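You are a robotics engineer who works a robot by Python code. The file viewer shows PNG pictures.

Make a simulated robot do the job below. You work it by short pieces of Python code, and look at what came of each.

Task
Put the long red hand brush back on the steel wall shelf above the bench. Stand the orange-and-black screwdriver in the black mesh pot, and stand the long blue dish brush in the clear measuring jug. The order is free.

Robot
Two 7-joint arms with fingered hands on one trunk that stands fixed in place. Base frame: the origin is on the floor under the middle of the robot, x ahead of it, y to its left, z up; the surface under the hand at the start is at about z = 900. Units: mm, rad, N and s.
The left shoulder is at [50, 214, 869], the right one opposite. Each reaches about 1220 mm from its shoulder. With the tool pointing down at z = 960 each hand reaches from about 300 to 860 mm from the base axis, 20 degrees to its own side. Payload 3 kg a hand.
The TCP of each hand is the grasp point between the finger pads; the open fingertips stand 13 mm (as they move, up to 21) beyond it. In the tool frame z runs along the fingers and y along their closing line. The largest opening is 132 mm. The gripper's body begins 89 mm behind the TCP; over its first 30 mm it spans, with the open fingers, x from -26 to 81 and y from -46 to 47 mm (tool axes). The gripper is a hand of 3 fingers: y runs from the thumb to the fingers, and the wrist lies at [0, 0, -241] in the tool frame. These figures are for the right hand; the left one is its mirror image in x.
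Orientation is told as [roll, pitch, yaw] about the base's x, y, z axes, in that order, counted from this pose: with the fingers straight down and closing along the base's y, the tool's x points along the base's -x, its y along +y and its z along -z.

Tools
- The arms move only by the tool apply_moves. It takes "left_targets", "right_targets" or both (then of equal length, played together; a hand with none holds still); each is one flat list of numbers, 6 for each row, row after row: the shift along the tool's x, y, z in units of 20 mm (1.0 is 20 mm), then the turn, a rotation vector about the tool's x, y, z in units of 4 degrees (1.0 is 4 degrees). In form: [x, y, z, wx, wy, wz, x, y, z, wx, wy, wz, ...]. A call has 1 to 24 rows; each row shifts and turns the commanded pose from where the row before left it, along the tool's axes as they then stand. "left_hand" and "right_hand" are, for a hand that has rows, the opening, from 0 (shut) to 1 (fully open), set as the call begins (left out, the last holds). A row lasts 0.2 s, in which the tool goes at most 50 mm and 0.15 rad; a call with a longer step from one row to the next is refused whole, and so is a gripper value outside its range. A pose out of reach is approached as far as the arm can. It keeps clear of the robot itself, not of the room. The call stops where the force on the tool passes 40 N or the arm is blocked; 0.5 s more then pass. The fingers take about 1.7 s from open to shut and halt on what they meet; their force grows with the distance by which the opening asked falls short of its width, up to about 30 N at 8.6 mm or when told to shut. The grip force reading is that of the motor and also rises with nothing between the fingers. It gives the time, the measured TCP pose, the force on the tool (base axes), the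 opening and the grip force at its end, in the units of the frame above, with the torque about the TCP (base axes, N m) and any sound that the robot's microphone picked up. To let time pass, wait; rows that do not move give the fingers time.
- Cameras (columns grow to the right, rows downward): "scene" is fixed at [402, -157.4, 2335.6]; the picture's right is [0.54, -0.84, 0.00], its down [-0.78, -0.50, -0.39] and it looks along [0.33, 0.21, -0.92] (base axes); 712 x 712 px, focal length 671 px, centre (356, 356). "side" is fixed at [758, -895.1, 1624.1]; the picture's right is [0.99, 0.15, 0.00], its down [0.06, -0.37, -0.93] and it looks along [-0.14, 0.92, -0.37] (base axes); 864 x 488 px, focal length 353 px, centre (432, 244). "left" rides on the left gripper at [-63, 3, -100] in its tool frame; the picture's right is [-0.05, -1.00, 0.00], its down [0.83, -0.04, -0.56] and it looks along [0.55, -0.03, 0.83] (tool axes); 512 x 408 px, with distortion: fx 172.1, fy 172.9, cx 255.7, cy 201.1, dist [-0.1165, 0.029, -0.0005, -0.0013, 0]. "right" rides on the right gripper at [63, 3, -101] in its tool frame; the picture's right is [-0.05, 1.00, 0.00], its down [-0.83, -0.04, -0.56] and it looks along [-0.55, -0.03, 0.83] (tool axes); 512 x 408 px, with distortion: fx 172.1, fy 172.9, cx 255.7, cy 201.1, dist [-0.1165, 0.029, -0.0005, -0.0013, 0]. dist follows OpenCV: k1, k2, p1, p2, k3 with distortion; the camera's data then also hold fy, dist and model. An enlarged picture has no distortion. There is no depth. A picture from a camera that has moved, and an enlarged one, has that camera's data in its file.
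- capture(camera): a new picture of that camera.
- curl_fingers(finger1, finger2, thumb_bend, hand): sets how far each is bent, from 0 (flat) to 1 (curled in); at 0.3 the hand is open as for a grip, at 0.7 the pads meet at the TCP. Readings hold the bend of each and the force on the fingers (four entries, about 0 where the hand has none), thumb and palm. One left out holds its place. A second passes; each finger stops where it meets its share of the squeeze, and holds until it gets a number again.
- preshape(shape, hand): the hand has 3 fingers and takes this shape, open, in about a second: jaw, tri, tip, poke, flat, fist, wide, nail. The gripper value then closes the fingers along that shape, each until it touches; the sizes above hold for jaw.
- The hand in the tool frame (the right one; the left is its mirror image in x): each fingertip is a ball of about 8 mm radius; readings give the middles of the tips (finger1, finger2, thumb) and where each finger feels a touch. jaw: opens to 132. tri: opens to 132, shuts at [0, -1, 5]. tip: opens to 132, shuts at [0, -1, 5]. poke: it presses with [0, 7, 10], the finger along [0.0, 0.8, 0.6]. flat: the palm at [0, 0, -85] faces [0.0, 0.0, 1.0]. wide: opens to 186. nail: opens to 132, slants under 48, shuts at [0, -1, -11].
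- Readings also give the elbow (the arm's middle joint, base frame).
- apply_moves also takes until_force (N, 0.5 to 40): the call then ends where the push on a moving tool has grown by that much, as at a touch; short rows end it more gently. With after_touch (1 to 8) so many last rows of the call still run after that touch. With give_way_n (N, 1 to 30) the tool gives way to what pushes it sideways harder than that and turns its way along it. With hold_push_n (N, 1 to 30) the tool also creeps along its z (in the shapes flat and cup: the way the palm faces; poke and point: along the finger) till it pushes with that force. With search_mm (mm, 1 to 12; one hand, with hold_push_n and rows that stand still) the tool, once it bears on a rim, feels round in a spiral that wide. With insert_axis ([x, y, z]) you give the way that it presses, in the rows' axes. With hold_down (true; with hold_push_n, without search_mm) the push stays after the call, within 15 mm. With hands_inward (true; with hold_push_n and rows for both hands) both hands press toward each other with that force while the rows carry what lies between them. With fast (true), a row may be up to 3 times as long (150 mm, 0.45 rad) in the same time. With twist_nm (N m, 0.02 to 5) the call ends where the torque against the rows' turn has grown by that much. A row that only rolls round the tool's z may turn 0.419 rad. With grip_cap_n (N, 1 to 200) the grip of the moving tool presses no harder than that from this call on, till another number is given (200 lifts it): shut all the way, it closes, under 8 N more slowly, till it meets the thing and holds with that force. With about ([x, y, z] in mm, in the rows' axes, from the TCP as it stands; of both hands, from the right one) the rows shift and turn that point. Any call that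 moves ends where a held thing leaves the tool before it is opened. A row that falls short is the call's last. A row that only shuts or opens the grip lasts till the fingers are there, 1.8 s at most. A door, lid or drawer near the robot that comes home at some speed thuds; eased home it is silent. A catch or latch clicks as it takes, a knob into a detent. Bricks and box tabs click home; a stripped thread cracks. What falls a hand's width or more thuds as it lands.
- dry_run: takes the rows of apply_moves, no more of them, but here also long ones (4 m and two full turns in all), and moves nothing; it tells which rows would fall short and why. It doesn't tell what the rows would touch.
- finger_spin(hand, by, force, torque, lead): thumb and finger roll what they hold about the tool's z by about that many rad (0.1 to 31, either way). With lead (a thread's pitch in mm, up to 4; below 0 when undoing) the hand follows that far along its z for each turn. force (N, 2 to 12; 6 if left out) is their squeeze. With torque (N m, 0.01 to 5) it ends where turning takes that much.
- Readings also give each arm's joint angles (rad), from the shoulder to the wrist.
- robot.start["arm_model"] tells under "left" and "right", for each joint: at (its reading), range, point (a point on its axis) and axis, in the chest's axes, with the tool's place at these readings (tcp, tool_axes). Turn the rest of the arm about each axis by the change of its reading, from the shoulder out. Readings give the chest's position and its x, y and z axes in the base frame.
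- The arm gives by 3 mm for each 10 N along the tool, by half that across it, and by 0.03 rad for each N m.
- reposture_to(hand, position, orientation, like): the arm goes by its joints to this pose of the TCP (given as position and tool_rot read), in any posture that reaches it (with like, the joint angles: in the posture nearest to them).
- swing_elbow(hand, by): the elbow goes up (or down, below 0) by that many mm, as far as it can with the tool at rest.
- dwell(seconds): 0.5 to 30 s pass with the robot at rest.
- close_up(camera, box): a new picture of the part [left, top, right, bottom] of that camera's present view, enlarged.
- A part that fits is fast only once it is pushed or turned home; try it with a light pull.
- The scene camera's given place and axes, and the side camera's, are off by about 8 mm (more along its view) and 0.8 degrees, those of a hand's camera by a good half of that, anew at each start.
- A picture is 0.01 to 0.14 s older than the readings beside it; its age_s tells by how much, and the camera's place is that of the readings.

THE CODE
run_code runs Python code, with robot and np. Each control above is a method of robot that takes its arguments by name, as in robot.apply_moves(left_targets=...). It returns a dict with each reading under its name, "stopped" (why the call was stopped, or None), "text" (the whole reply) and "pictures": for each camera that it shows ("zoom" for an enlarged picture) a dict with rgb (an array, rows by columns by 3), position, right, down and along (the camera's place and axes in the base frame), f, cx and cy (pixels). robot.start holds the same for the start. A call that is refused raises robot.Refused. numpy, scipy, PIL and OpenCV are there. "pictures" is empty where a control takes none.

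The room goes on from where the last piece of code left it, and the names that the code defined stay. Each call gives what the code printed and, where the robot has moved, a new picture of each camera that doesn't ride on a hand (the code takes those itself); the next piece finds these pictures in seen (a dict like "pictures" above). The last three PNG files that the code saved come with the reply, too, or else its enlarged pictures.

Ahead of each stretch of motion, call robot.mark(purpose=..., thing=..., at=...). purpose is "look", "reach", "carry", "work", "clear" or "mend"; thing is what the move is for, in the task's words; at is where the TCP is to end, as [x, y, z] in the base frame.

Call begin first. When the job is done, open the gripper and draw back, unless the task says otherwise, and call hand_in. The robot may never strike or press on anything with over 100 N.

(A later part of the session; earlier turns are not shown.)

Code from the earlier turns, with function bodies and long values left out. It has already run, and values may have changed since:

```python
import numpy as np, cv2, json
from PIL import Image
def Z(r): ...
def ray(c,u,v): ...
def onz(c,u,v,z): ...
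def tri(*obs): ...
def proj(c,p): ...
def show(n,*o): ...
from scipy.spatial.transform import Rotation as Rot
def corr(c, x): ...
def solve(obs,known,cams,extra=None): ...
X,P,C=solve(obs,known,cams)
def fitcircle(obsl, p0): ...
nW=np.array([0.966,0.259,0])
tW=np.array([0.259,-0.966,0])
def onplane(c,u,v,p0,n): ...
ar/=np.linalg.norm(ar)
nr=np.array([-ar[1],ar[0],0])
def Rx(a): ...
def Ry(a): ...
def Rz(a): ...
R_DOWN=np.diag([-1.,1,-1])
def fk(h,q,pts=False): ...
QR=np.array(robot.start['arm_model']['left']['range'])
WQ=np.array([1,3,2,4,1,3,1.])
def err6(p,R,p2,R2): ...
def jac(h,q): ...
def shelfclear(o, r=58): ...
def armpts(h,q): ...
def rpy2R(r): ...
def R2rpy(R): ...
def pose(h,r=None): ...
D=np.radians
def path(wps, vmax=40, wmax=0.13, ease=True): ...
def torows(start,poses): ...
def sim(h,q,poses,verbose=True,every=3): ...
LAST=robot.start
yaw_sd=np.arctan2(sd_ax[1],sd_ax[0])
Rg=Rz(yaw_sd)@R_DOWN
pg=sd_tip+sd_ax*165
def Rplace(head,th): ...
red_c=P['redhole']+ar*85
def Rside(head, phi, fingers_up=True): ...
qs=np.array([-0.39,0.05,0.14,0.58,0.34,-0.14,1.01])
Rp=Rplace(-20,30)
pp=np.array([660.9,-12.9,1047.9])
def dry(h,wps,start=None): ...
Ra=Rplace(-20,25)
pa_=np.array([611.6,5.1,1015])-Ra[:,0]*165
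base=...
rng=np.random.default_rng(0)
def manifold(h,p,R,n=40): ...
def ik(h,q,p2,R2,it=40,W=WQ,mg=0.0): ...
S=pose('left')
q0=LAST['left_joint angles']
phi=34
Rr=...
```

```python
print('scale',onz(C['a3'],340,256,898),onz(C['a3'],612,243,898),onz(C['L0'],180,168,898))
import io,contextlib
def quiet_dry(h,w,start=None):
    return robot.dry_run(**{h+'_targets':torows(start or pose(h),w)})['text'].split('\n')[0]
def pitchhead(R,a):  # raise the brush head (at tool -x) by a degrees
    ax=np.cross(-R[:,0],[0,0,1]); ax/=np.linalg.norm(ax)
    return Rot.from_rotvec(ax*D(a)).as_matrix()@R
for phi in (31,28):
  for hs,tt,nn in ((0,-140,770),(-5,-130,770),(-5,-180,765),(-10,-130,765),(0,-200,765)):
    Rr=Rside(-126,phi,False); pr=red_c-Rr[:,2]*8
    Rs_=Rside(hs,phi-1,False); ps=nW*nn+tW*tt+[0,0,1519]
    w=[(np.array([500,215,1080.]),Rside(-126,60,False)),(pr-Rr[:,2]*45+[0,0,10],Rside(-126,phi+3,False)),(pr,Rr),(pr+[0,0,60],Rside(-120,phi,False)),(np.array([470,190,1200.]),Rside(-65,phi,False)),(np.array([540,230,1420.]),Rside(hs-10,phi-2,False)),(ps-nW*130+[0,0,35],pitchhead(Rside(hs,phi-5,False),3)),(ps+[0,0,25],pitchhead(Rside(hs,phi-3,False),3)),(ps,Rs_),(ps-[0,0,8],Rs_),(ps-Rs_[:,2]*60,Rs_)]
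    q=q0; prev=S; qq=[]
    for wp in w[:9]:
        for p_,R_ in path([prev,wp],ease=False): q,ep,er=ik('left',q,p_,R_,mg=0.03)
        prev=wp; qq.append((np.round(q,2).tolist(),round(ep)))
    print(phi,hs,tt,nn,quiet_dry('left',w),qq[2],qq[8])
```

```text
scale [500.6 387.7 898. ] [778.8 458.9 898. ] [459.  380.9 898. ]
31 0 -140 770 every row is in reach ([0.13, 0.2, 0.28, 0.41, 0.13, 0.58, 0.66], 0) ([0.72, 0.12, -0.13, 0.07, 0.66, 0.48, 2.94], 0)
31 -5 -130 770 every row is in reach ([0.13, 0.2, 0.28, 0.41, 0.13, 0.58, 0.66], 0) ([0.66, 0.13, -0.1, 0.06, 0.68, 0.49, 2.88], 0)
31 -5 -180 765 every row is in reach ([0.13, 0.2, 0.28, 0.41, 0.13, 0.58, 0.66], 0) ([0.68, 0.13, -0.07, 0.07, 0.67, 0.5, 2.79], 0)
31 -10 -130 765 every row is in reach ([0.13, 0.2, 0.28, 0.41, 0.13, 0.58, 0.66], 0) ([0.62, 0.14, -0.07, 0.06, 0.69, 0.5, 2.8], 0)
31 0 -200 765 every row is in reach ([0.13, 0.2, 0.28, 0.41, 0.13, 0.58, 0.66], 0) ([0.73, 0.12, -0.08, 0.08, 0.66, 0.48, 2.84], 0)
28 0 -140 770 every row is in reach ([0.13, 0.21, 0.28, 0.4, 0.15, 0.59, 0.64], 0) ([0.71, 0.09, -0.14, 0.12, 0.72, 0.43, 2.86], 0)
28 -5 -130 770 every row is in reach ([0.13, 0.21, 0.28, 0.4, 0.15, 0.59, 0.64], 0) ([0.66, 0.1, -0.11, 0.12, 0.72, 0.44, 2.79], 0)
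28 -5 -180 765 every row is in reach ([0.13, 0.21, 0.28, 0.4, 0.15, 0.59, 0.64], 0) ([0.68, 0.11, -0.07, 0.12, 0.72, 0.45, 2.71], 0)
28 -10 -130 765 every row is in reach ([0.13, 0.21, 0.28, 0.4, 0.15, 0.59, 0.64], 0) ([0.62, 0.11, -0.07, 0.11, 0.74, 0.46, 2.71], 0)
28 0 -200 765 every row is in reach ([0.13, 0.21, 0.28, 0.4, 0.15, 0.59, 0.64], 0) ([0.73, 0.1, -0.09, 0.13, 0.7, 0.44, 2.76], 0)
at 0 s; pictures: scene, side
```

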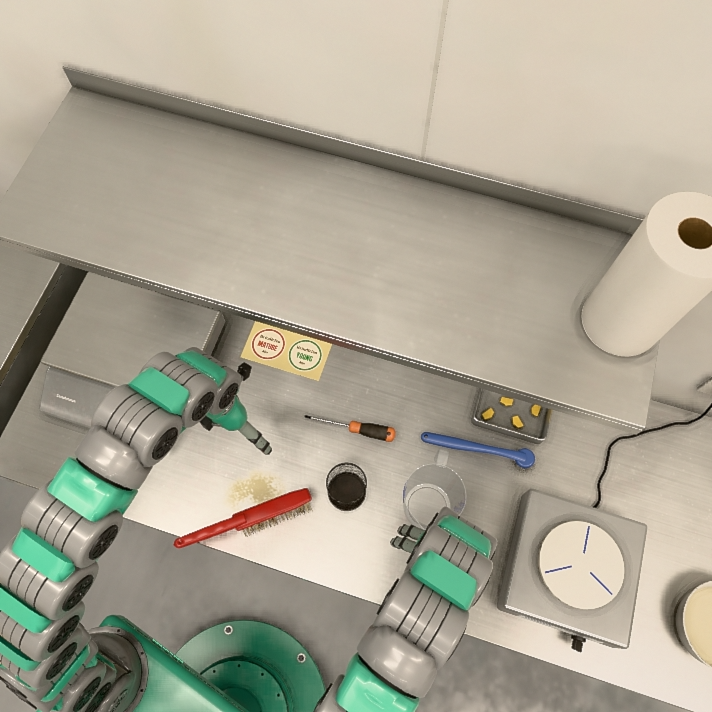

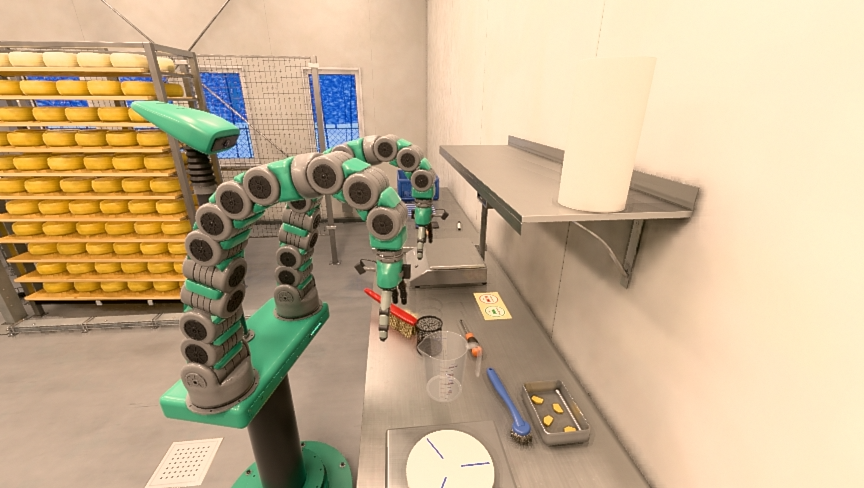

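```python
CMD={h:pose(h,robot.start) for h in('left','right')}
def brief(r,h):
    print('t',r['t'],'stopped',r['stopped'])
    for k in ('position','tool_rot','force','torque','gripper_width','gripper_force','finger forces','fingertips','joint angles','elbow'):
        print(' ',k,r.get(h+'_'+k))
    ex=[l for l in r['text'].split('\n') if not l.startswith(('left_','right_','chest','t:'))]
    print(' ',ex)
def go(h,poses,grip=None,start=None,**kw):
    global LAST
    assert len(poses)<=24,len(poses)
    a={h+'_targets':torows(start or CMD[h],poses)}
    if grip is not None: a[h+'_hand']=grip
    r=robot.apply_moves(**a,**kw); LAST=r
    m=pose(h,r)
    CMD[h]=poses[-1] if not r['stopped'] else m
    brief(r,h)
    print('  off: pos',m[0]-poses[-1][0],'rot deg',np.degrees(Rot.from_matrix(m[1]@poses[-1][1].T).as_rotvec()))
    return r
def cap(cam,name=None,scale=2):
    c=robot.capture(camera=cam)['pictures'][cam]
    if name: Image.fromarray(c['rgb']).resize((c['rgb'].shape[1]*scale,c['rgb'].shape[0]*scale),Image.LANCZOS).save(name)
    return corr(c,X[cam])
def zoom(cam,box): return corr(Z(robot.close_up(camera=cam,box=box)),X[cam])
phi=31
red_g=P['redhole']+ar*88; red_g[2]=960
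Rr=Rside(-125.9,phi,False); pr=red_g-Rr[:,2]*6
pre=pr-Rr[:,2]*45+[0,0,8]; Rpre=Rside(-125.9,phi+2,False)
pl=path([CMD['left'],(np.array([490,212,1075.]),Rside(-126,62,False)@Rz(D(-8))),(pre,Rpre)])
sim('left',LAST['left_joint angles'],pl,every=2)
t=quiet_dry('left',pl); print(t)
if t.startswith('every'):
    robot.mark(purpose='reach',thing='long red hand brush',at=[float(v) for v in pr])
    r=go('left',pl,grip=0.55)
    Lc=cap('left','L1.png')
```

```text
0 [ 553.1  214.  1152.7] [0.03, 0.1, -0.01, 0.28, 0.04, 0.58, 1.5] err 0.0 0.0 shelf 50 elbow [ 307.2  217.2 1466.6]
2 [ 531.7  213.7 1128.8] [0.03, 0.1, 0.04, 0.3, 0.06, 0.58, 1.28] err 0.0 0.0 shelf 55 elbow [ 310.7  247.3 1458.4]
4 [ 506.5  212.8 1097.3] [0.05, 0.11, 0.1, 0.32, 0.08, 0.59, 1.07] err 0.0 0.0 shelf 59 elbow [ 323.6  286.  1439.2]
6 [ 478.9  210.9 1059. ] [0.08, 0.13, 0.17, 0.34, 0.1, 0.6, 0.9] err 0.0 0.0 shelf 69 elbow [ 345.   331.3 1404.5]
8 [ 454.   205.8 1019.8] [0.12, 0.17, 0.22, 0.35, 0.13, 0.61, 0.76] err 0.0 0.0 shelf 101 elbow [ 371.7  374.6 1354.7]
10 [439.1 201.8 994.3] [0.14, 0.2, 0.26, 0.36, 0.15, 0.62, 0.67] err 0.0 0.0 shelf 136 elbow [ 389.9  400.3 1314.3]
rows 11 min shelf clear 50
every row is in reach
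t 2.7 stopped None
  position [438.6, 201.6, 995.0]
  tool_rot [-0.999, 0.006, -0.631]
  force [0.2, 0.1, -0.3]
  torque [-0.01, -0.01, 0.01]
  gripper_width 72.8
  gripper_force 0.2
  finger forces [0.0, 0.0, 0.0, 0.1, 0.0, 0.0]
  fingertips [[-11.9, 44.2, 4.9], [12.6, 43.0, 5.3], [-0.3, -45.2, 5.1]]
  joint angles [-0.002, 0.187, 0.384, 0.34, -0.016, 0.637, 0.763]
  elbow [379.4, 411.8, 1297.4]
  ["left joints allow a turn about the tool's z of: [3.84, -2.618]"]
  off: pos [-0.5 -0.2  0.7] rot deg [ 0.   0.4 -0.3]
at 3 s; pictures: scene, side, L1.png
```

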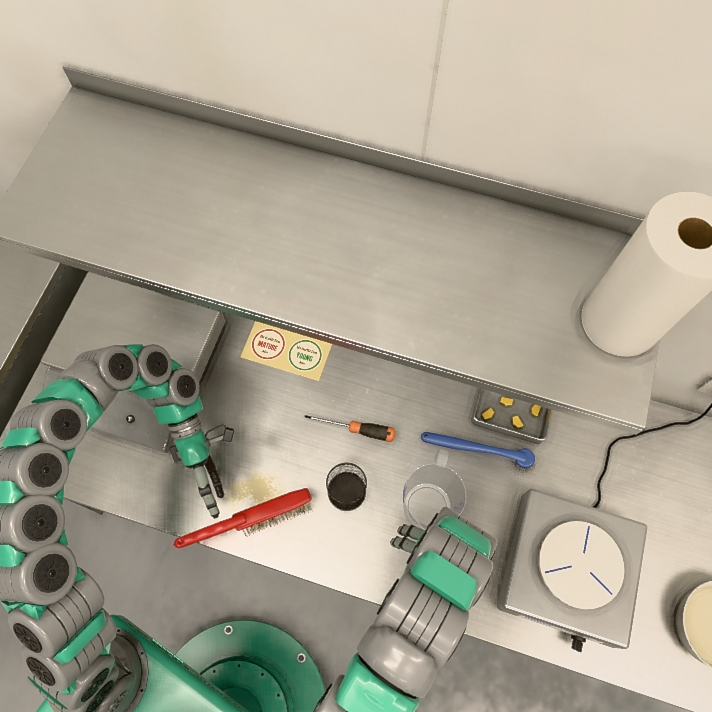

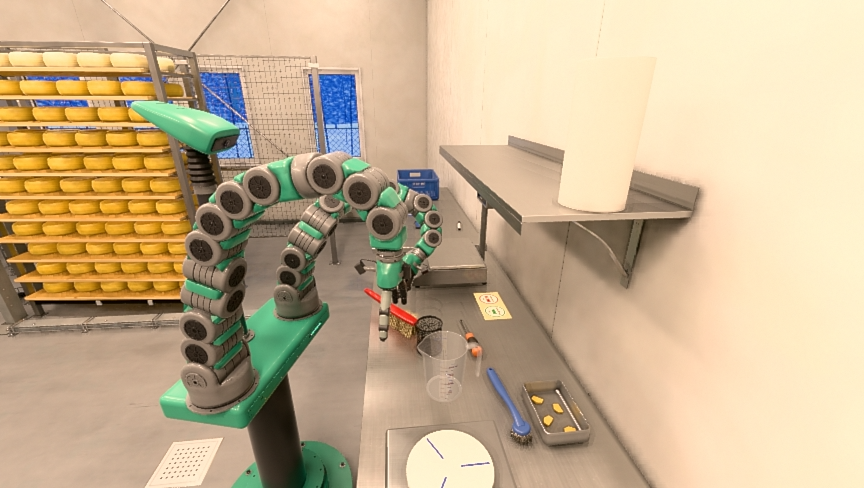

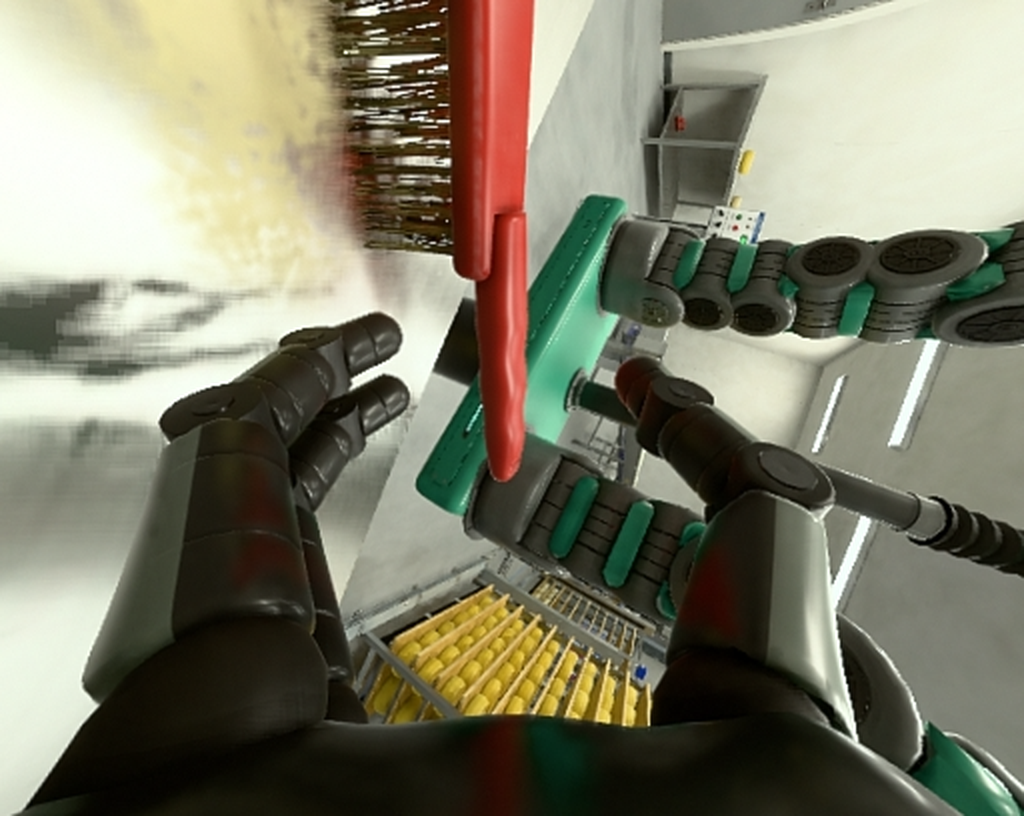

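```python
def overlay(c,pts,name,scale=1,lines=()):
    im=np.ascontiguousarray(cv2.resize(c['rgb'],None,fx=scale,fy=scale,interpolation=cv2.INTER_CUBIC))
    for p in pts:
        u=proj(c,p)*scale; cv2.circle(im,(int(round(u[0])),int(round(u[1]))),3,(0,255,255),1)
    for l in lines:
        cv2.polylines(im,[np.array([proj(c,p)*scale for p in l]).round().astype(np.int32)],False,(255,255,0),1)
    Image.fromarray(im).save(name)
def tips(h,r=None):
    r=r or LAST; p,R=pose(h,r); return [p+R@np.array(t) for t in r[h+'_fingertips']]
zc=zoom('left',[170,90,340,250])
axis=[P['redhole']*[1,1,0]+[0,0,960]+ar*s for s in (0,30,60,88,110,130)]
overlay(zc,axis+tips('left'),'o1.png',2)
zs=zoom('scene',[165,455,275,565]); overlay(zs,axis+tips('left'),'o2.png')
def redrun(c,v):
    row=c['rgb'][int(v)].astype(int); m=(row[:,0]>row[:,1]+45)&(row[:,0]>row[:,2]+45); i=np.where(m)[0]; return i.min(),i.max()
for s in (30,60,76,88,100):
    p=P['redhole']*[1,1,0]+[0,0,960]+ar*s; u=proj(zc,p); a,b=redrun(zc,u[1]); dep=(p-zc['position'])@zc['along']
    # scene: centre of the red across the handle
    us=proj(zs,p); dn=proj(zs,p+nr*10)-us; dn/=np.linalg.norm(dn)
    ks=[k for k in np.arange(-70,70,.5) if (lambda px:px[0]>px[1]+60)(zs['rgb'][int(us[1]+k*dn[1]),int(us[0]+k*dn[0])].astype(int))]
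    cs=us+dn*(ks[0]+ks[-1])/2; ws=(ks[-1]-ks[0])*((p-zs['position'])@zs['along'])/zs['f']
    q,e=tri((zc,(a+b)/2+.5,u[1]),(zs,*cs))
    print(s,'centre',q,'off n,z',round((q-p)@nr,1),round(q[2]-960,1),'width hand view %.1f top view %.1f'%((b-a+1)*dep/zc['f'],ws),np.round(e,1))
```

```text
30 centre [365.9 198.8 963. ] off n,z -1.6 3.0 width hand view 20.9 top view 22.5 [0. 0.]
60 centre [389.9 181.8 960.9] off n,z -1.3 0.9 width hand view 21.9 top view 23.6 [0.2 0.2]
76 centre [402.8 172.7 959.7] off n,z -1.2 -0.3 width hand view 20.8 top view 23.5 [0.2 0.2]
88 centre [412.5 165.6 959.5] off n,z -1.2 -0.5 width hand view 21.4 top view 23.7 [0.2 0.2]
100 centre [422.1 158.7 958.1] off n,z -1.1 -1.9 width hand view 21.2 top view 23.1 [0.2 0.2]
at 3 s; pictures: o1.png, o2.png
```

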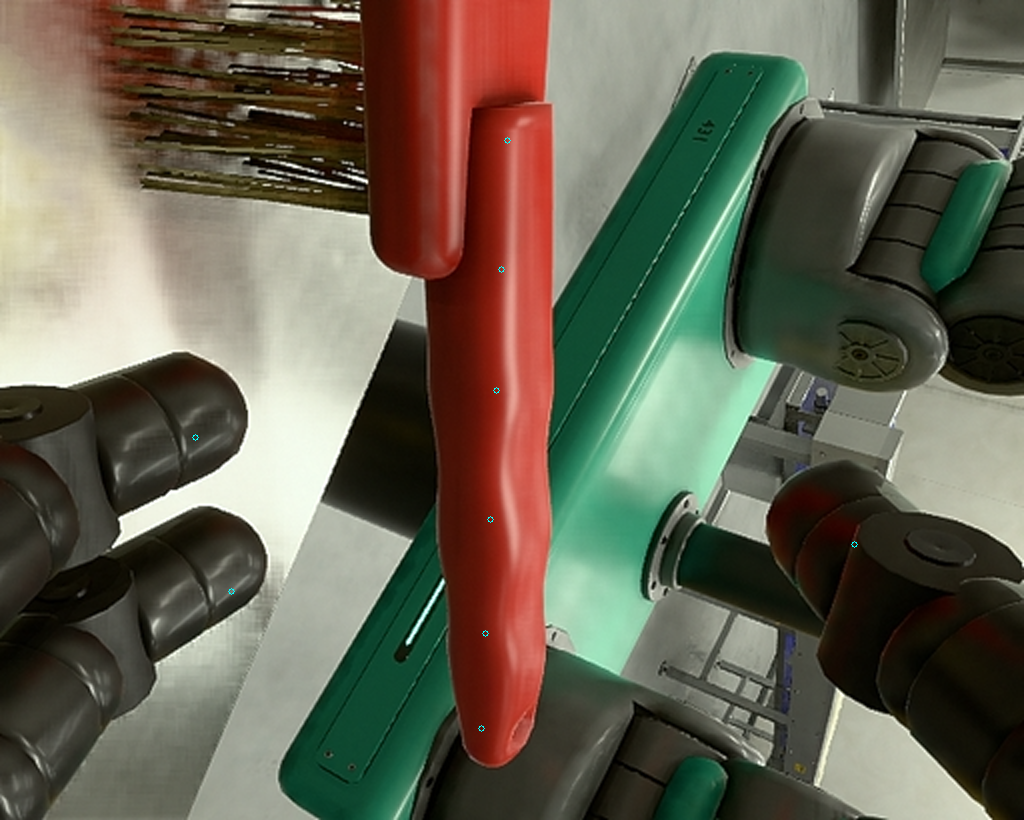

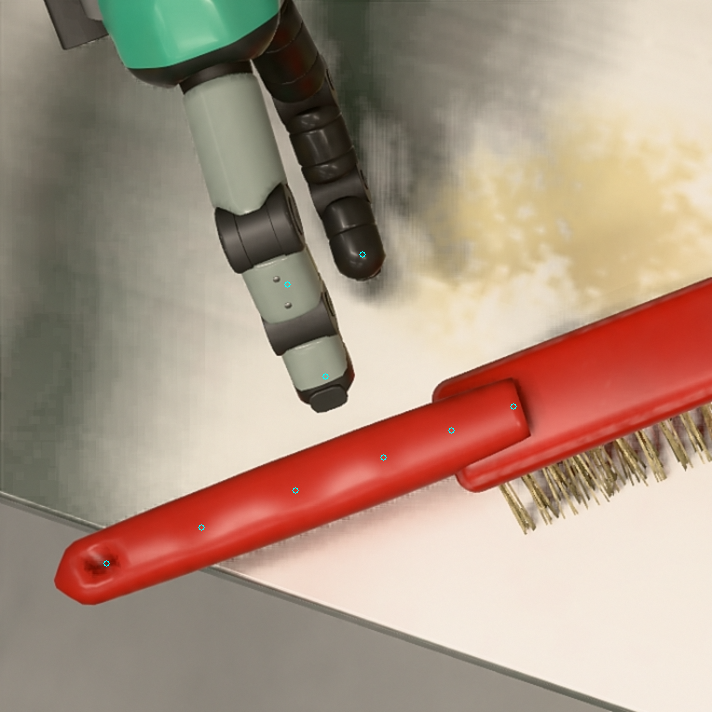

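```python
red_g=np.array([408.6,168.6,959.6])
Rr=pitchhead(Rside(-125.9,31,False),-2.5); pr=red_g-Rr[:,2]*3.5
pl=path([CMD['left'],(pr,Rr)],vmax=22)
r=go('left',pl)
if not r['stopped']:
    r=go('left',[CMD['left']],grip=0.0)
    Lc=cap('left','L1.png')
```

```text
t 3.9 stopped None
  position [409.9, 171.6, 962.2]
  tool_rot [-1.032, 0.045, -0.634]
  force [1.0, 0.0, -0.6]
  torque [0.01, 0.01, 0.06]
  gripper_width 72.8
  gripper_force 0.0
  finger forces [0.0, 0.0, 0.1, 0.0, 0.0, 0.1]
  fingertips [[-11.9, 44.2, 4.9], [12.6, 43.0, 5.3], [-0.3, -45.2, 5.1]]
  joint angles [0.021, 0.187, 0.384, 0.394, -0.024, 0.585, 0.787]
  elbow [379.6, 409.4, 1280.5]
  ["left joints allow a turn about the tool's z of: [3.84, -2.618]"]
  off: pos [-0.5  0.6  0.8] rot deg [-0.1  0.1 -0.4]
t 6.2 stopped None
  position [410.4, 171.9, 962.2]
  tool_rot [-1.029, 0.043, -0.633]
  force [-0.6, 0.6, -0.3]
  torque [-0.02, -0.05, -0.01]
  gripper_width 22.4
  gripper_force 29.6
  finger forces [6.0, 5.7, 0.1, 0.0, 11.2, 0.1]
  fingertips [[-12.4, 18.4, 5.0], [11.8, 17.6, 4.5], [0.4, -17.1, 2.9]]
  joint angles [0.021, 0.187, 0.384, 0.394, -0.024, 0.585, 0.787]
  elbow [379.6, 409.4, 1280.5]
  ["left joints allow a turn about the tool's z of: [3.84, -2.618]"]
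  off: pos [-0.   0.9  0.8] rot deg [ 0.  -0.1 -0.4]
at 6 s; pictures: scene, side, L1.png
```

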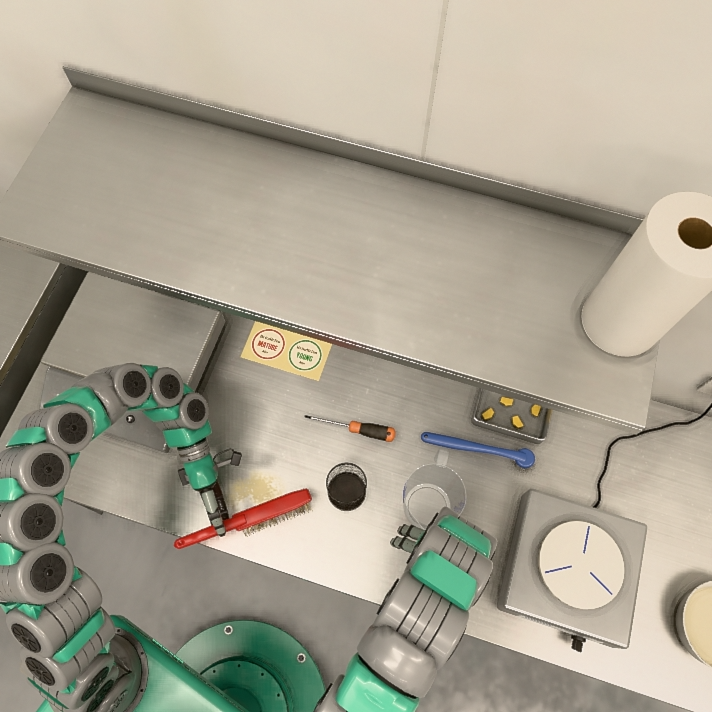

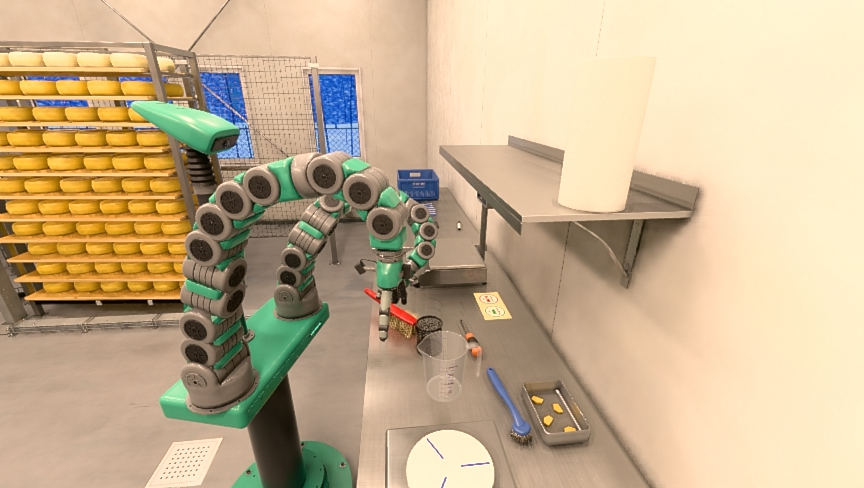

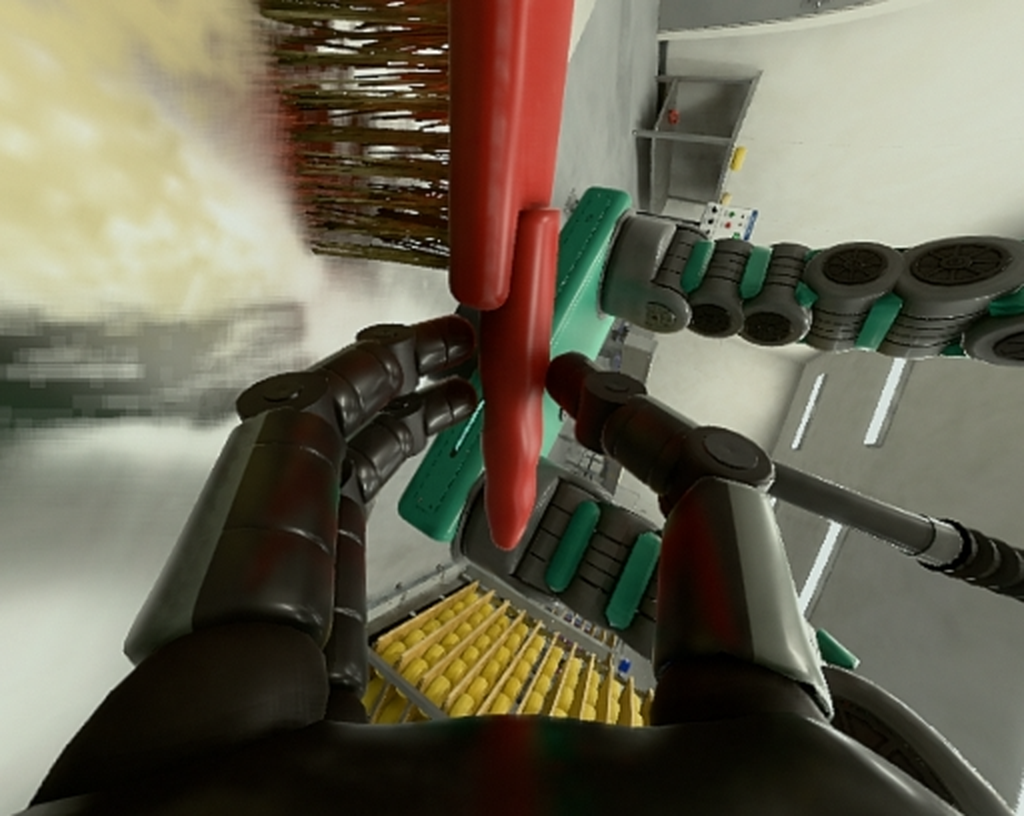

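```python
G_red=pose('left'); Lg=Lc
hs=-3; ps=nW*768+tW*-165; ps[2]=1455+(G_red[0][2]-898.5)
def Rred(head,dphi=0,up=0): return pitchhead(Rside(head,31+dphi,False),-2.5+up)
robot.mark(purpose='carry',thing='long red hand brush',at=[float(v) for v in ps])
pl=path([CMD['left'],(CMD['left'][0]+[0,2,55],Rred(-122))],vmax=20)
r=go('left',pl)
Lc=cap('left','L1.png')
Image.fromarray(np.hstack([Lg['rgb'],Lc['rgb']])).save('cmp.png')
```

```text
t 7.7 stopped None
  position [411.3, 172.3, 1018.5]
  tool_rot [-1.032, 0.051, -0.56]
  force [-0.4, 0.8, -1.9]
  torque [0.12, 0.11, -0.01]
  gripper_width 21.4
  gripper_force 29.7
  finger forces [14.5, 11.7, 0.0, 0.1, 23.9, 0.0]
  fingertips [[-12.4, 18.4, 5.0], [12.3, 15.8, 4.4], [-0.9, -17.4, 3.2]]
  joint angles [0.051, 0.154, 0.377, 0.389, 0.031, 0.607, 0.89]
  elbow [350.4, 414.5, 1315.5]
  ["left joints allow a turn about the tool's z of: [4.014, -2.443]"]
  off: pos [ 0.9 -0.7  2.1] rot deg [ 0.1  0.4 -0.1]
at 8 s; pictures: scene, side, L1.png, cmp.png
```

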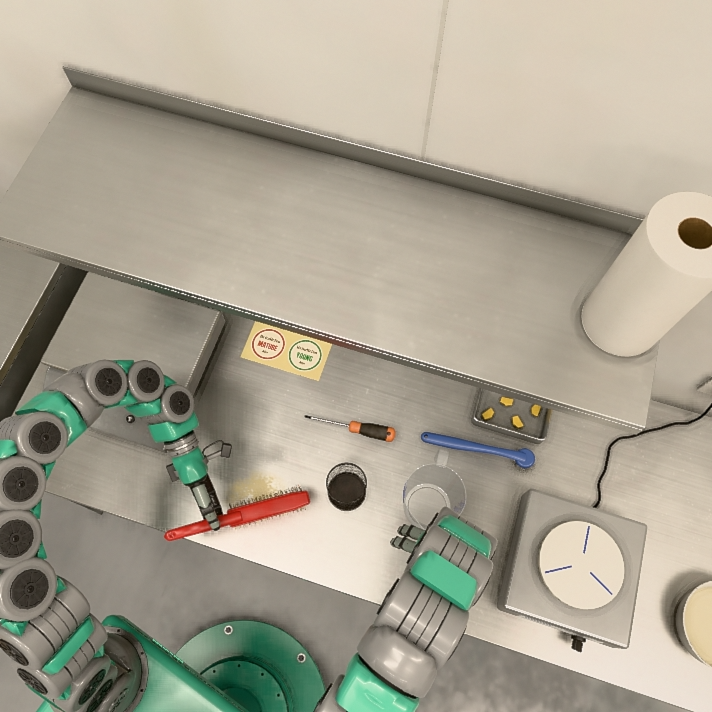

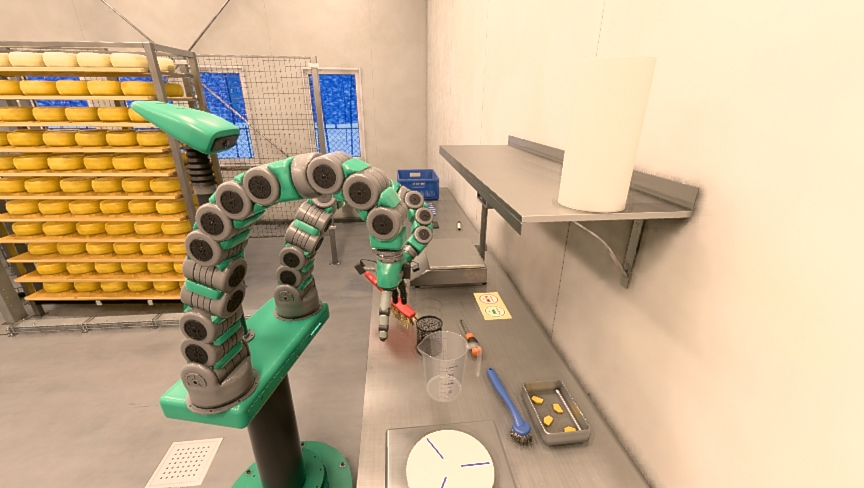

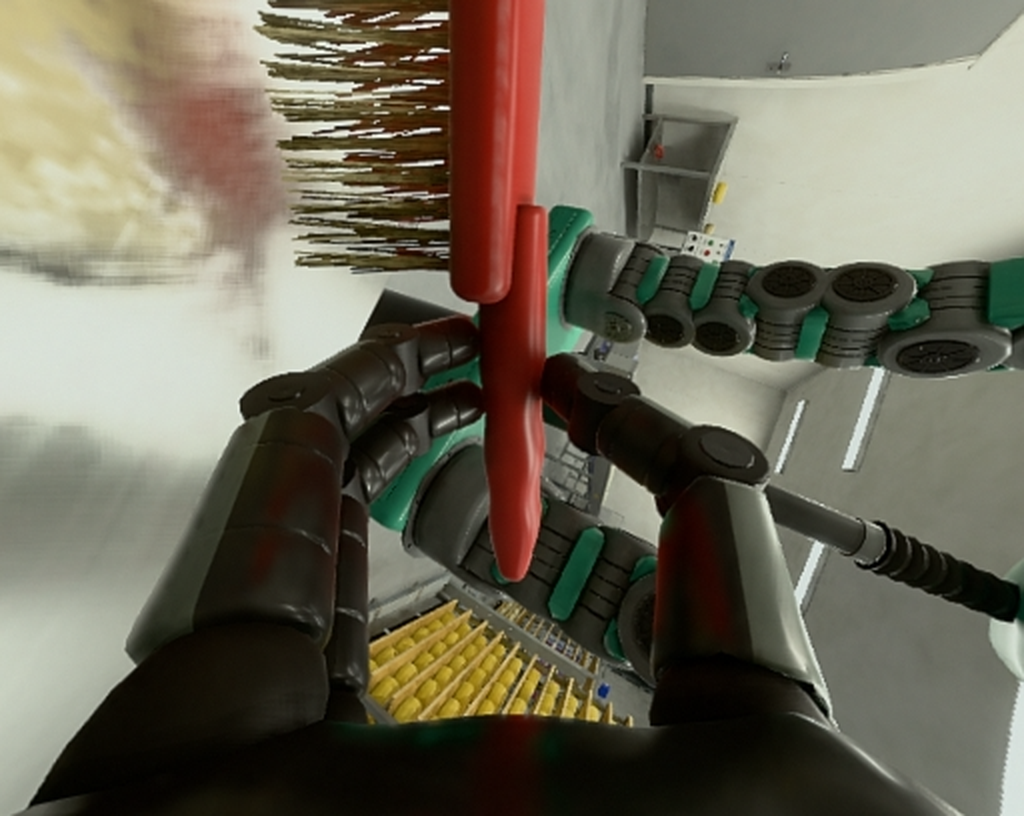

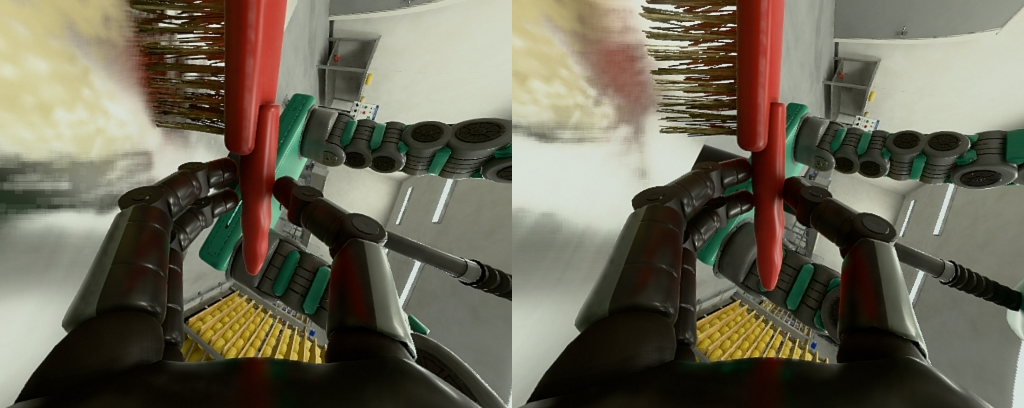

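```python
e1=zoom('scene',[155,440,325,570]); e2=zoom('side',[355,260,445,340]); e3=zoom('right',[360,0,512,150])
for n,e in (('e1',e1),('e2',e2),('e3',e3)): Image.fromarray(e['rgb']).save(n+'.png')
```

```text
at 8 s; pictures: e1.png, e2.png, e3.png
```

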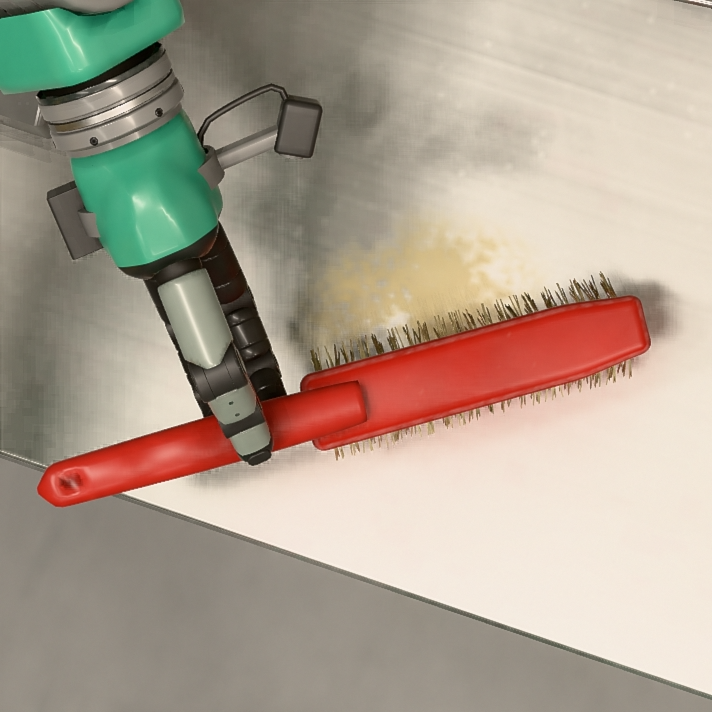

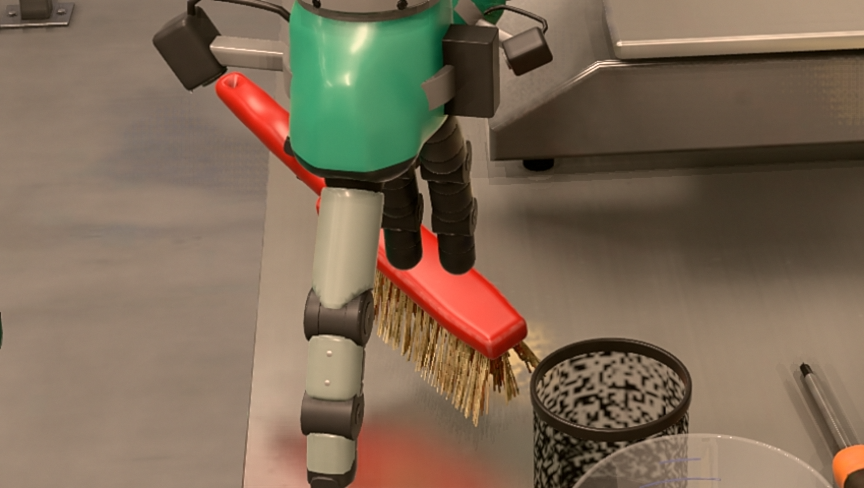

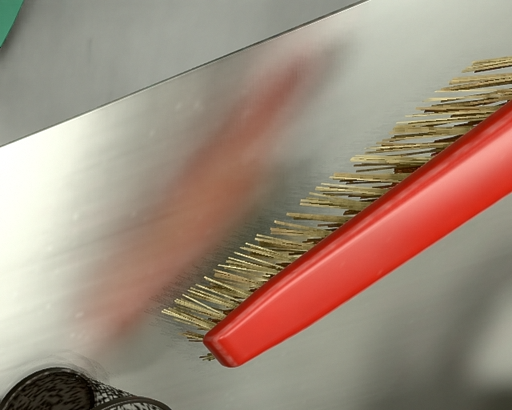

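```python
h1=show('hole',(e1,68,482),(e2,231,80),(Lc,258.5,283))
h1=show('hole',(e1,68,482),(e2,231,80))
A1=show('A',(e1,635,301),(e2,523,322),(e3,235,362))
B1=show('B',(e1,644,343),(e2,493,343),(e3,217,343))
print('before',P['redhole'],P['redA'],P['redB'])
d0=(P['redA']+P['redB'])/2-P['redhole']; d1=(A1+B1)/2-h1
for d in (d0,d1): print('len',np.linalg.norm(d),'yaw',np.degrees(np.arctan2(d[1],d[0])),'pitch',np.degrees(np.arcsin(d[2]/np.linalg.norm(d))))
print('roll',np.degrees(np.arcsin((A1-B1)[2]/np.linalg.norm(A1-B1))),np.degrees(np.arcsin((P['redA']-P['redB'])[2]/np.linalg.norm(P['redA']-P['redB']))))
# roll from the bristles in the scene view: middle of bristle tips against the middle of the head's back
u=d1/np.linalg.norm(d1)
def rollfrom(c,top,tipmid,p0,u,h=50):
    side=np.cross([0,0,1],u); side/=np.linalg.norm(side); up=np.cross(u,side)
    out=[]
    for a in np.arange(-30,31,5):
        dn=-(up*np.cos(D(a))+side*np.sin(D(a))); 
        e=proj(c,p0+u*10)-proj(c,p0); e/=np.linalg.norm(e); nn=np.array([-e[1],e[0]])
        out.append((int(a),round(float((proj(c,p0+dn*h)-proj(c,p0))@nn),1)))
    return out,float((np.array(tipmid)-top)@nn)
print(rollfrom(e1,np.array([480,366.]),[480,364.],(A1+B1)/2-u*78,u))
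bt=show('bristle near end',(e2,476,424),(e3,163,311))
```

```text
hole [ 344.8  222.8 1035. ] [1.5 2.  1.6]
hole [ 345.3  220.4 1038.4] [0.3 0.3]
A [554.8  62.2 988. ] [0.2 1.5 1.3]
B [542.2  47.9 984. ] [1.  0.3 0.7]
before [342.1 218.  969.7] [564.2  70.2 949.3] [551.7  53.6 951.5]
len 267.0484850313281 yaw -35.87706757430361 pitch -4.138936654102036
len 267.1511853260134 yaw -39.15022007420731 pitch -11.320341725436172
roll 11.806149253959205 -6.083155092565626
([(-30, -34.4), (-25, -25.5), (-20, -16.5), (-15, -7.4), (-10, 1.8), (-5, 10.9), (0, 20.1), (5, 29.1), (10, 37.9), (15, 46.4), (20, 54.7), (25, 62.5), (30, 70.0)], -1.9256312654898253)
bristle near end [530.7  51.5 928.8] [0.6 0.6]
at 8 s; pictures: none, as the robot has not moved
```

```python
def frame(u,roll):
    u=u/np.linalg.norm(u); s=np.cross([0,0,1],u); s/=np.linalg.norm(s); return np.array([u,s,np.cross(u,s)]).T@Rx(D(roll))
B0=frame(ar,0); o0=np.array([408.6,168.6,959.6])
Rd=frame(d1,12)@frame(d0,0).T
B1=Rd@B0; o1=(A1+B1c)/2 if False else None
mid1=(h1+d1/2); mid0=P['redhole']+d0/2
o1=mid1+Rd@(o0-mid0)
pT,RT=pose('left')
Bt=RT.T@B1; ot=RT.T@(o1-pT); print('brush in tool',np.round(Bt,2).tolist(),ot)
def toolfor(o,yaw,pitch=0,roll=0):
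    B=Rz(D(yaw))@Ry(-D(pitch))@Rx(D(roll)); R=B@Bt.T; return (np.array(o,float)-R@ot,R)
brush_pts=np.array([[-100,0,0],[0,0,12],[187,0,-10],[187,15,-15],[187,-15,-15],[175,25,-61],[175,-25,-61],[35,25,-61],[35,-25,-61],[100,25,-61],[100,-25,-61]])
def brushpts(p,R): return p+(R@(ot+(Bt@brush_pts.T).T).T).T
print(brushpts(pT,RT))
for yw,nn,tt in ((90,785,-150),(95,790,-150),(85,780,-140)):
    os_=nW*nn+tW*tt+[0,0,1455+61]
    w=[CMD['left'],toolfor([445,175,1170],10,-3,7),toolfor([505,215,1370],yw-15,2,0),toolfor(os_-nW*175+[0,0,25],yw,3,0),toolfor(os_-nW*90+[0,0,38],yw,3,0),toolfor(os_+[0,0,22],yw,1,0)]
    pl=path(w,vmax=42,wmax=0.135)
    print('==',yw,nn,tt,len(pl),quiet_dry('left',pl[-24:]+[] if len(pl)>24 else pl),'|',quiet_dry('left',w[1:]+[toolfor(os_-[0,0,6],yw)]))
    sim('left',LAST['left_joint angles'],pl,every=4)
    print('brush-shelf',[round(shelfclear(brushpts(*x),0)) for x in pl])
    print('tool z',pl[-1][1][:,2].round(2).tolist())
```

```text
brush in tool [[-0.99, -0.15, -0.04], [-0.0, 0.31, -0.95], [0.16, -0.94, -0.31]] [ 1.2 -1.8  4.1]
[[ 332.   233.  1030.6]
 [ 407.5  166.4 1029.6]
 [ 550.4   52.3  984.6]
 [ 560.3   64.5  982.8]
 [ 540.8   42.5  976.7]
 [ 559.4   90.4  941.7]
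 [ 526.9   53.7  931.5]
 [ 453.   179.7  959.4]
 [ 420.6  143.   949.2]
 [ 502.4  138.2  951.2]
 [ 470.   101.6  941. ]]
== 90 785 -150 26 every row is in reach | every row is in reach
0 [ 412.5  173.  1026.7] [0.08, 0.14, 0.39, 0.4, 0.04, 0.6, 0.92] err 0.0 0.0 shelf 156 elbow [ 334.6  424.  1318.5]
4 [ 431.5  176.1 1114.9] [0.32, 0.05, 0.42, 0.46, 0.19, 0.5, 1.22] err 0.0 0.0 shelf 194 elbow [ 205.2  457.7 1353.9]
8 [ 453.4  182.6 1203.9] [0.53, -0.05, 0.41, 0.54, 0.37, 0.36, 1.49] err 0.0 0.0 shelf 237 elbow [  79.1  414.7 1393.6]
12 [ 475.3  195.2 1280.3] [0.52, -0.16, 0.32, 0.58, 0.6, 0.2, 1.76] err 0.0 0.0 shelf 236 elbow [  -5.4  315.8 1428.8]
16 [ 507.7  228.3 1403.7] [0.24, -0.18, -0.07, 0.51, 0.78, 0.17, 2.37] err 0.0 0.0 shelf 212 elbow [  -4.9  166.1 1478.3]
20 [ 547.   304.2 1541.3] [0.59, -0.1, -0.11, 0.33, 0.67, 0.31, 2.68] err 0.0 0.0 shelf 192 elbow [  76.8  153.2 1520.6]
24 [ 697.9  344.2 1543.3] [0.67, 0.04, -0.16, 0.2, 0.66, 0.32, 2.85] err 0.0 0.0 shelf 83 elbow [ 222.9  220.  1512.3]
25 [ 714.9  348.7 1537.7] [0.67, 0.05, -0.17, 0.19, 0.65, 0.32, 2.87] err 0.0 0.0 shelf 72 elbow [ 238.7  228.5 1507.7]
rows 26 min shelf clear 72
brush-shelf [445, 419, 390, 362, 334, 307, 281, 256, 233, 212, 191, 171, 151, 130, 107, 78, 56, 52, 44, 38, 39, 39, 40, 37, 29, 23]
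tool z [0.94, 0.16, -0.31]
== 95 790 -150 27 left hand would fall short: row 16 (row 16: the arm would meet the robot's body; short by 18.0 mm and 0.035 rad; another posture of the arm reaches the last pose) | every row is in reach
0 [ 412.5  173.  1026.8] [0.08, 0.14, 0.39, 0.4, 0.05, 0.6, 0.92] err 0.0 0.0 shelf 156 elbow [ 334.8  423.9 1318.6]
4 [ 431.5  176.1 1114.9] [0.32, 0.06, 0.42, 0.46, 0.19, 0.5, 1.22] err 0.0 0.0 shelf 192 elbow [ 207.   457.7 1353.8]
8 [ 452.5  182.2 1200.5] [0.53, -0.05, 0.41, 0.54, 0.37, 0.36, 1.48] err 0.0 0.0 shelf 237 elbow [  81.9  416.5 1392.5]
12 [ 471.5  192.7 1269.2] [0.55, -0.16, 0.33, 0.59, 0.59, 0.2, 1.74] err 0.0 0.0 shelf 241 elbow [  -4.7  318.7 1425. ]
16 [ 501.2  216.8 1371.6] [0.14, -0.2, -0.11, 0.54, 0.82, 0.14, 2.38] err 0.0 0.0 shelf 222 elbow [ -13.4  158.8 1465.8]
20 [ 533.3  284.5 1515.4] [0.56, -0.13, -0.17, 0.36, 0.71, 0.28, 2.73] err 0.0 0.0 shelf 197 elbow [  64.   112.6 1504.2]
24 [ 670.3  336.4 1550.6] [0.73, 0.0, -0.2, 0.21, 0.66, 0.32, 2.92] err 0.0 0.0 shelf 104 elbow [ 205.1  185.  1513. ]
26 [ 719.7  349.6 1537.7] [0.78, 0.05, -0.23, 0.17, 0.67, 0.32, 3.0] err 0.0 0.0 shelf 70 elbow [ 251.   211.4 1500.2]
rows 27 min shelf clear 70
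brush-shelf [445, 419, 390, 361, 334, 307, 282, 258, 237, 217, 198, 180, 163, 146, 129, 108, 84, 68, 64, 55, 48, 44, 38, 40, 37, 29, 23]
tool z [0.92, 0.24, -0.31]
== 85 780 -140 25 every row is in reach | every row is in reach
0 [ 412.4  173.  1026.4] [0.08, 0.14, 0.39, 0.4, 0.04, 0.59, 0.92] err 0.0 0.0 shelf 156 elbow [ 334.5  424.2 1318.4]
4 [ 431.4  176.1 1114.6] [0.33, 0.05, 0.42, 0.47, 0.19, 0.49, 1.23] err 0.0 0.0 shelf 195 elbow [ 203.6  457.7 1353.9]
8 [ 454.5  183.1 1207.5] [0.54, -0.05, 0.41, 0.54, 0.38, 0.36, 1.49] err 0.0 0.0 shelf 235 elbow [  76.9  413.4 1394.6]
12 [ 479.6  198.6 1293.8] [0.5, -0.16, 0.31, 0.57, 0.61, 0.2, 1.78] err 0.0 0.0 shelf 229 elbow [  -5.1  313.7 1433.5]
16 [ 512.4  238.9 1434.6] [0.32, -0.17, -0.04, 0.47, 0.73, 0.21, 2.36] err 0.0 0.0 shelf 204 elbow [   3.   179.9 1490.3]
20 [ 581.7  305.  1550.2] [0.56, -0.06, -0.09, 0.3, 0.66, 0.32, 2.64] err 0.0 0.0 shelf 168 elbow [ 104.1  187.8 1527.6]
24 [ 712.7  338.2 1537.7] [0.6, 0.05, -0.12, 0.2, 0.65, 0.32, 2.77] err 0.0 0.0 shelf 73 elbow [ 231.2  241.8 1511.5]
rows 25 min shelf clear 73
brush-shelf [445, 420, 391, 362, 334, 306, 279, 253, 229, 206, 183, 160, 136, 110, 78, 48, 38, 33, 28, 36, 40, 40, 37, 29, 23]
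tool z [0.95, 0.08, -0.31]
at 8 s; pictures: scene, side
```

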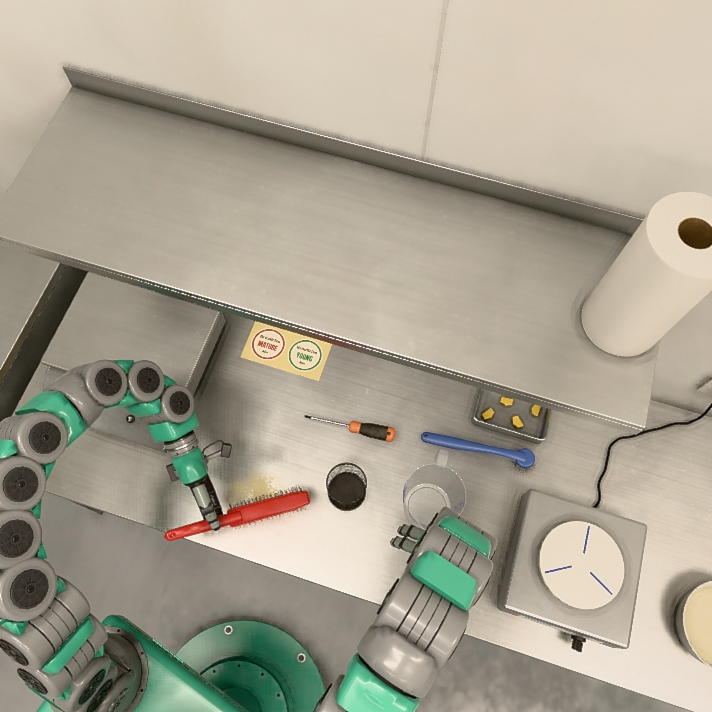

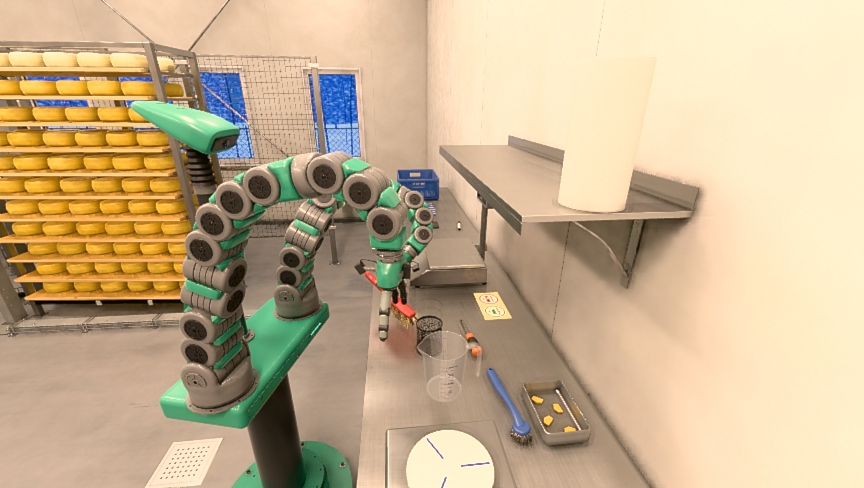

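```python
yw=90; os_=nW*790+tW*-175+[0,0,1455+61]
w=[CMD['left'],toolfor([450,200,1170],10,-3,7),toolfor([488,275,1370],yw-15,2,0),toolfor(os_-nW*170+[0,0,38],yw,3,0)]
pl=path(w,vmax=42,wmax=0.13)
sim('left',LAST['left_joint angles'],pl,every=4)
cl_=[round(shelfclear(brushpts(*x),0)) for x in pl]; print('brush-shelf',cl_)
t=quiet_dry('left',pl); t2=quiet_dry('left',w[1:]+[toolfor(os_+[0,0,30],yw,2),toolfor(os_-[0,0,6],yw)]); print(len(pl),t,'|',t2)
if t.startswith('every') and t2.startswith('every') and min(cl_)>35:
    robot.mark(purpose='carry',thing='long red hand brush',at=[float(v) for v in toolfor(os_,yw)[0]])
    r=go('left',pl)
    Lprev=Lc; Lc=cap('left')
    Image.fromarray(np.hstack([Lprev['rgb'],Lc['rgb']])).save('cmp.png')
```

```text
0 [ 413.3  174.4 1026.4] [0.08, 0.14, 0.39, 0.4, 0.04, 0.6, 0.92] err 0.0 0.0 shelf 155 elbow [ 335.6  424.2 1318.3]
4 [ 436.6  190.7 1112.8] [0.32, 0.06, 0.42, 0.45, 0.18, 0.52, 1.21] err 0.0 0.0 shelf 186 elbow [ 212.5  463.3 1351.8]
8 [ 455.4  213.3 1200.2] [0.55, -0.03, 0.42, 0.51, 0.33, 0.4, 1.47] err 0.0 0.0 shelf 227 elbow [  85.9  432.6 1388.9]
12 [ 466.5  240.9 1273.6] [0.68, -0.13, 0.37, 0.57, 0.51, 0.25, 1.69] err 0.0 0.0 shelf 232 elbow [  -8.   341.6 1420.1]
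16 [ 489.1  283.4 1390.8] [0.44, -0.18, 0.07, 0.52, 0.7, 0.18, 2.18] err 0.0 0.0 shelf 215 elbow [ -20.   215.7 1475.2]
20 [ 542.4  325.4 1536.7] [0.6, -0.1, -0.08, 0.33, 0.66, 0.3, 2.61] err 0.0 0.0 shelf 189 elbow [  72.   170.4 1522. ]
21 [ 549.   330.2 1553.7] [0.63, -0.08, -0.09, 0.31, 0.65, 0.32, 2.66] err 0.0 0.0 shelf 191 elbow [  84.5  174.4 1526.8]
rows 22 min shelf clear 155
brush-shelf [445, 419, 390, 362, 334, 308, 283, 258, 236, 215, 195, 176, 156, 136, 115, 89, 62, 48, 35, 25, 34, 48]
22 every row is in reach | every row is in reach
at 8 s; pictures: scene, side
```

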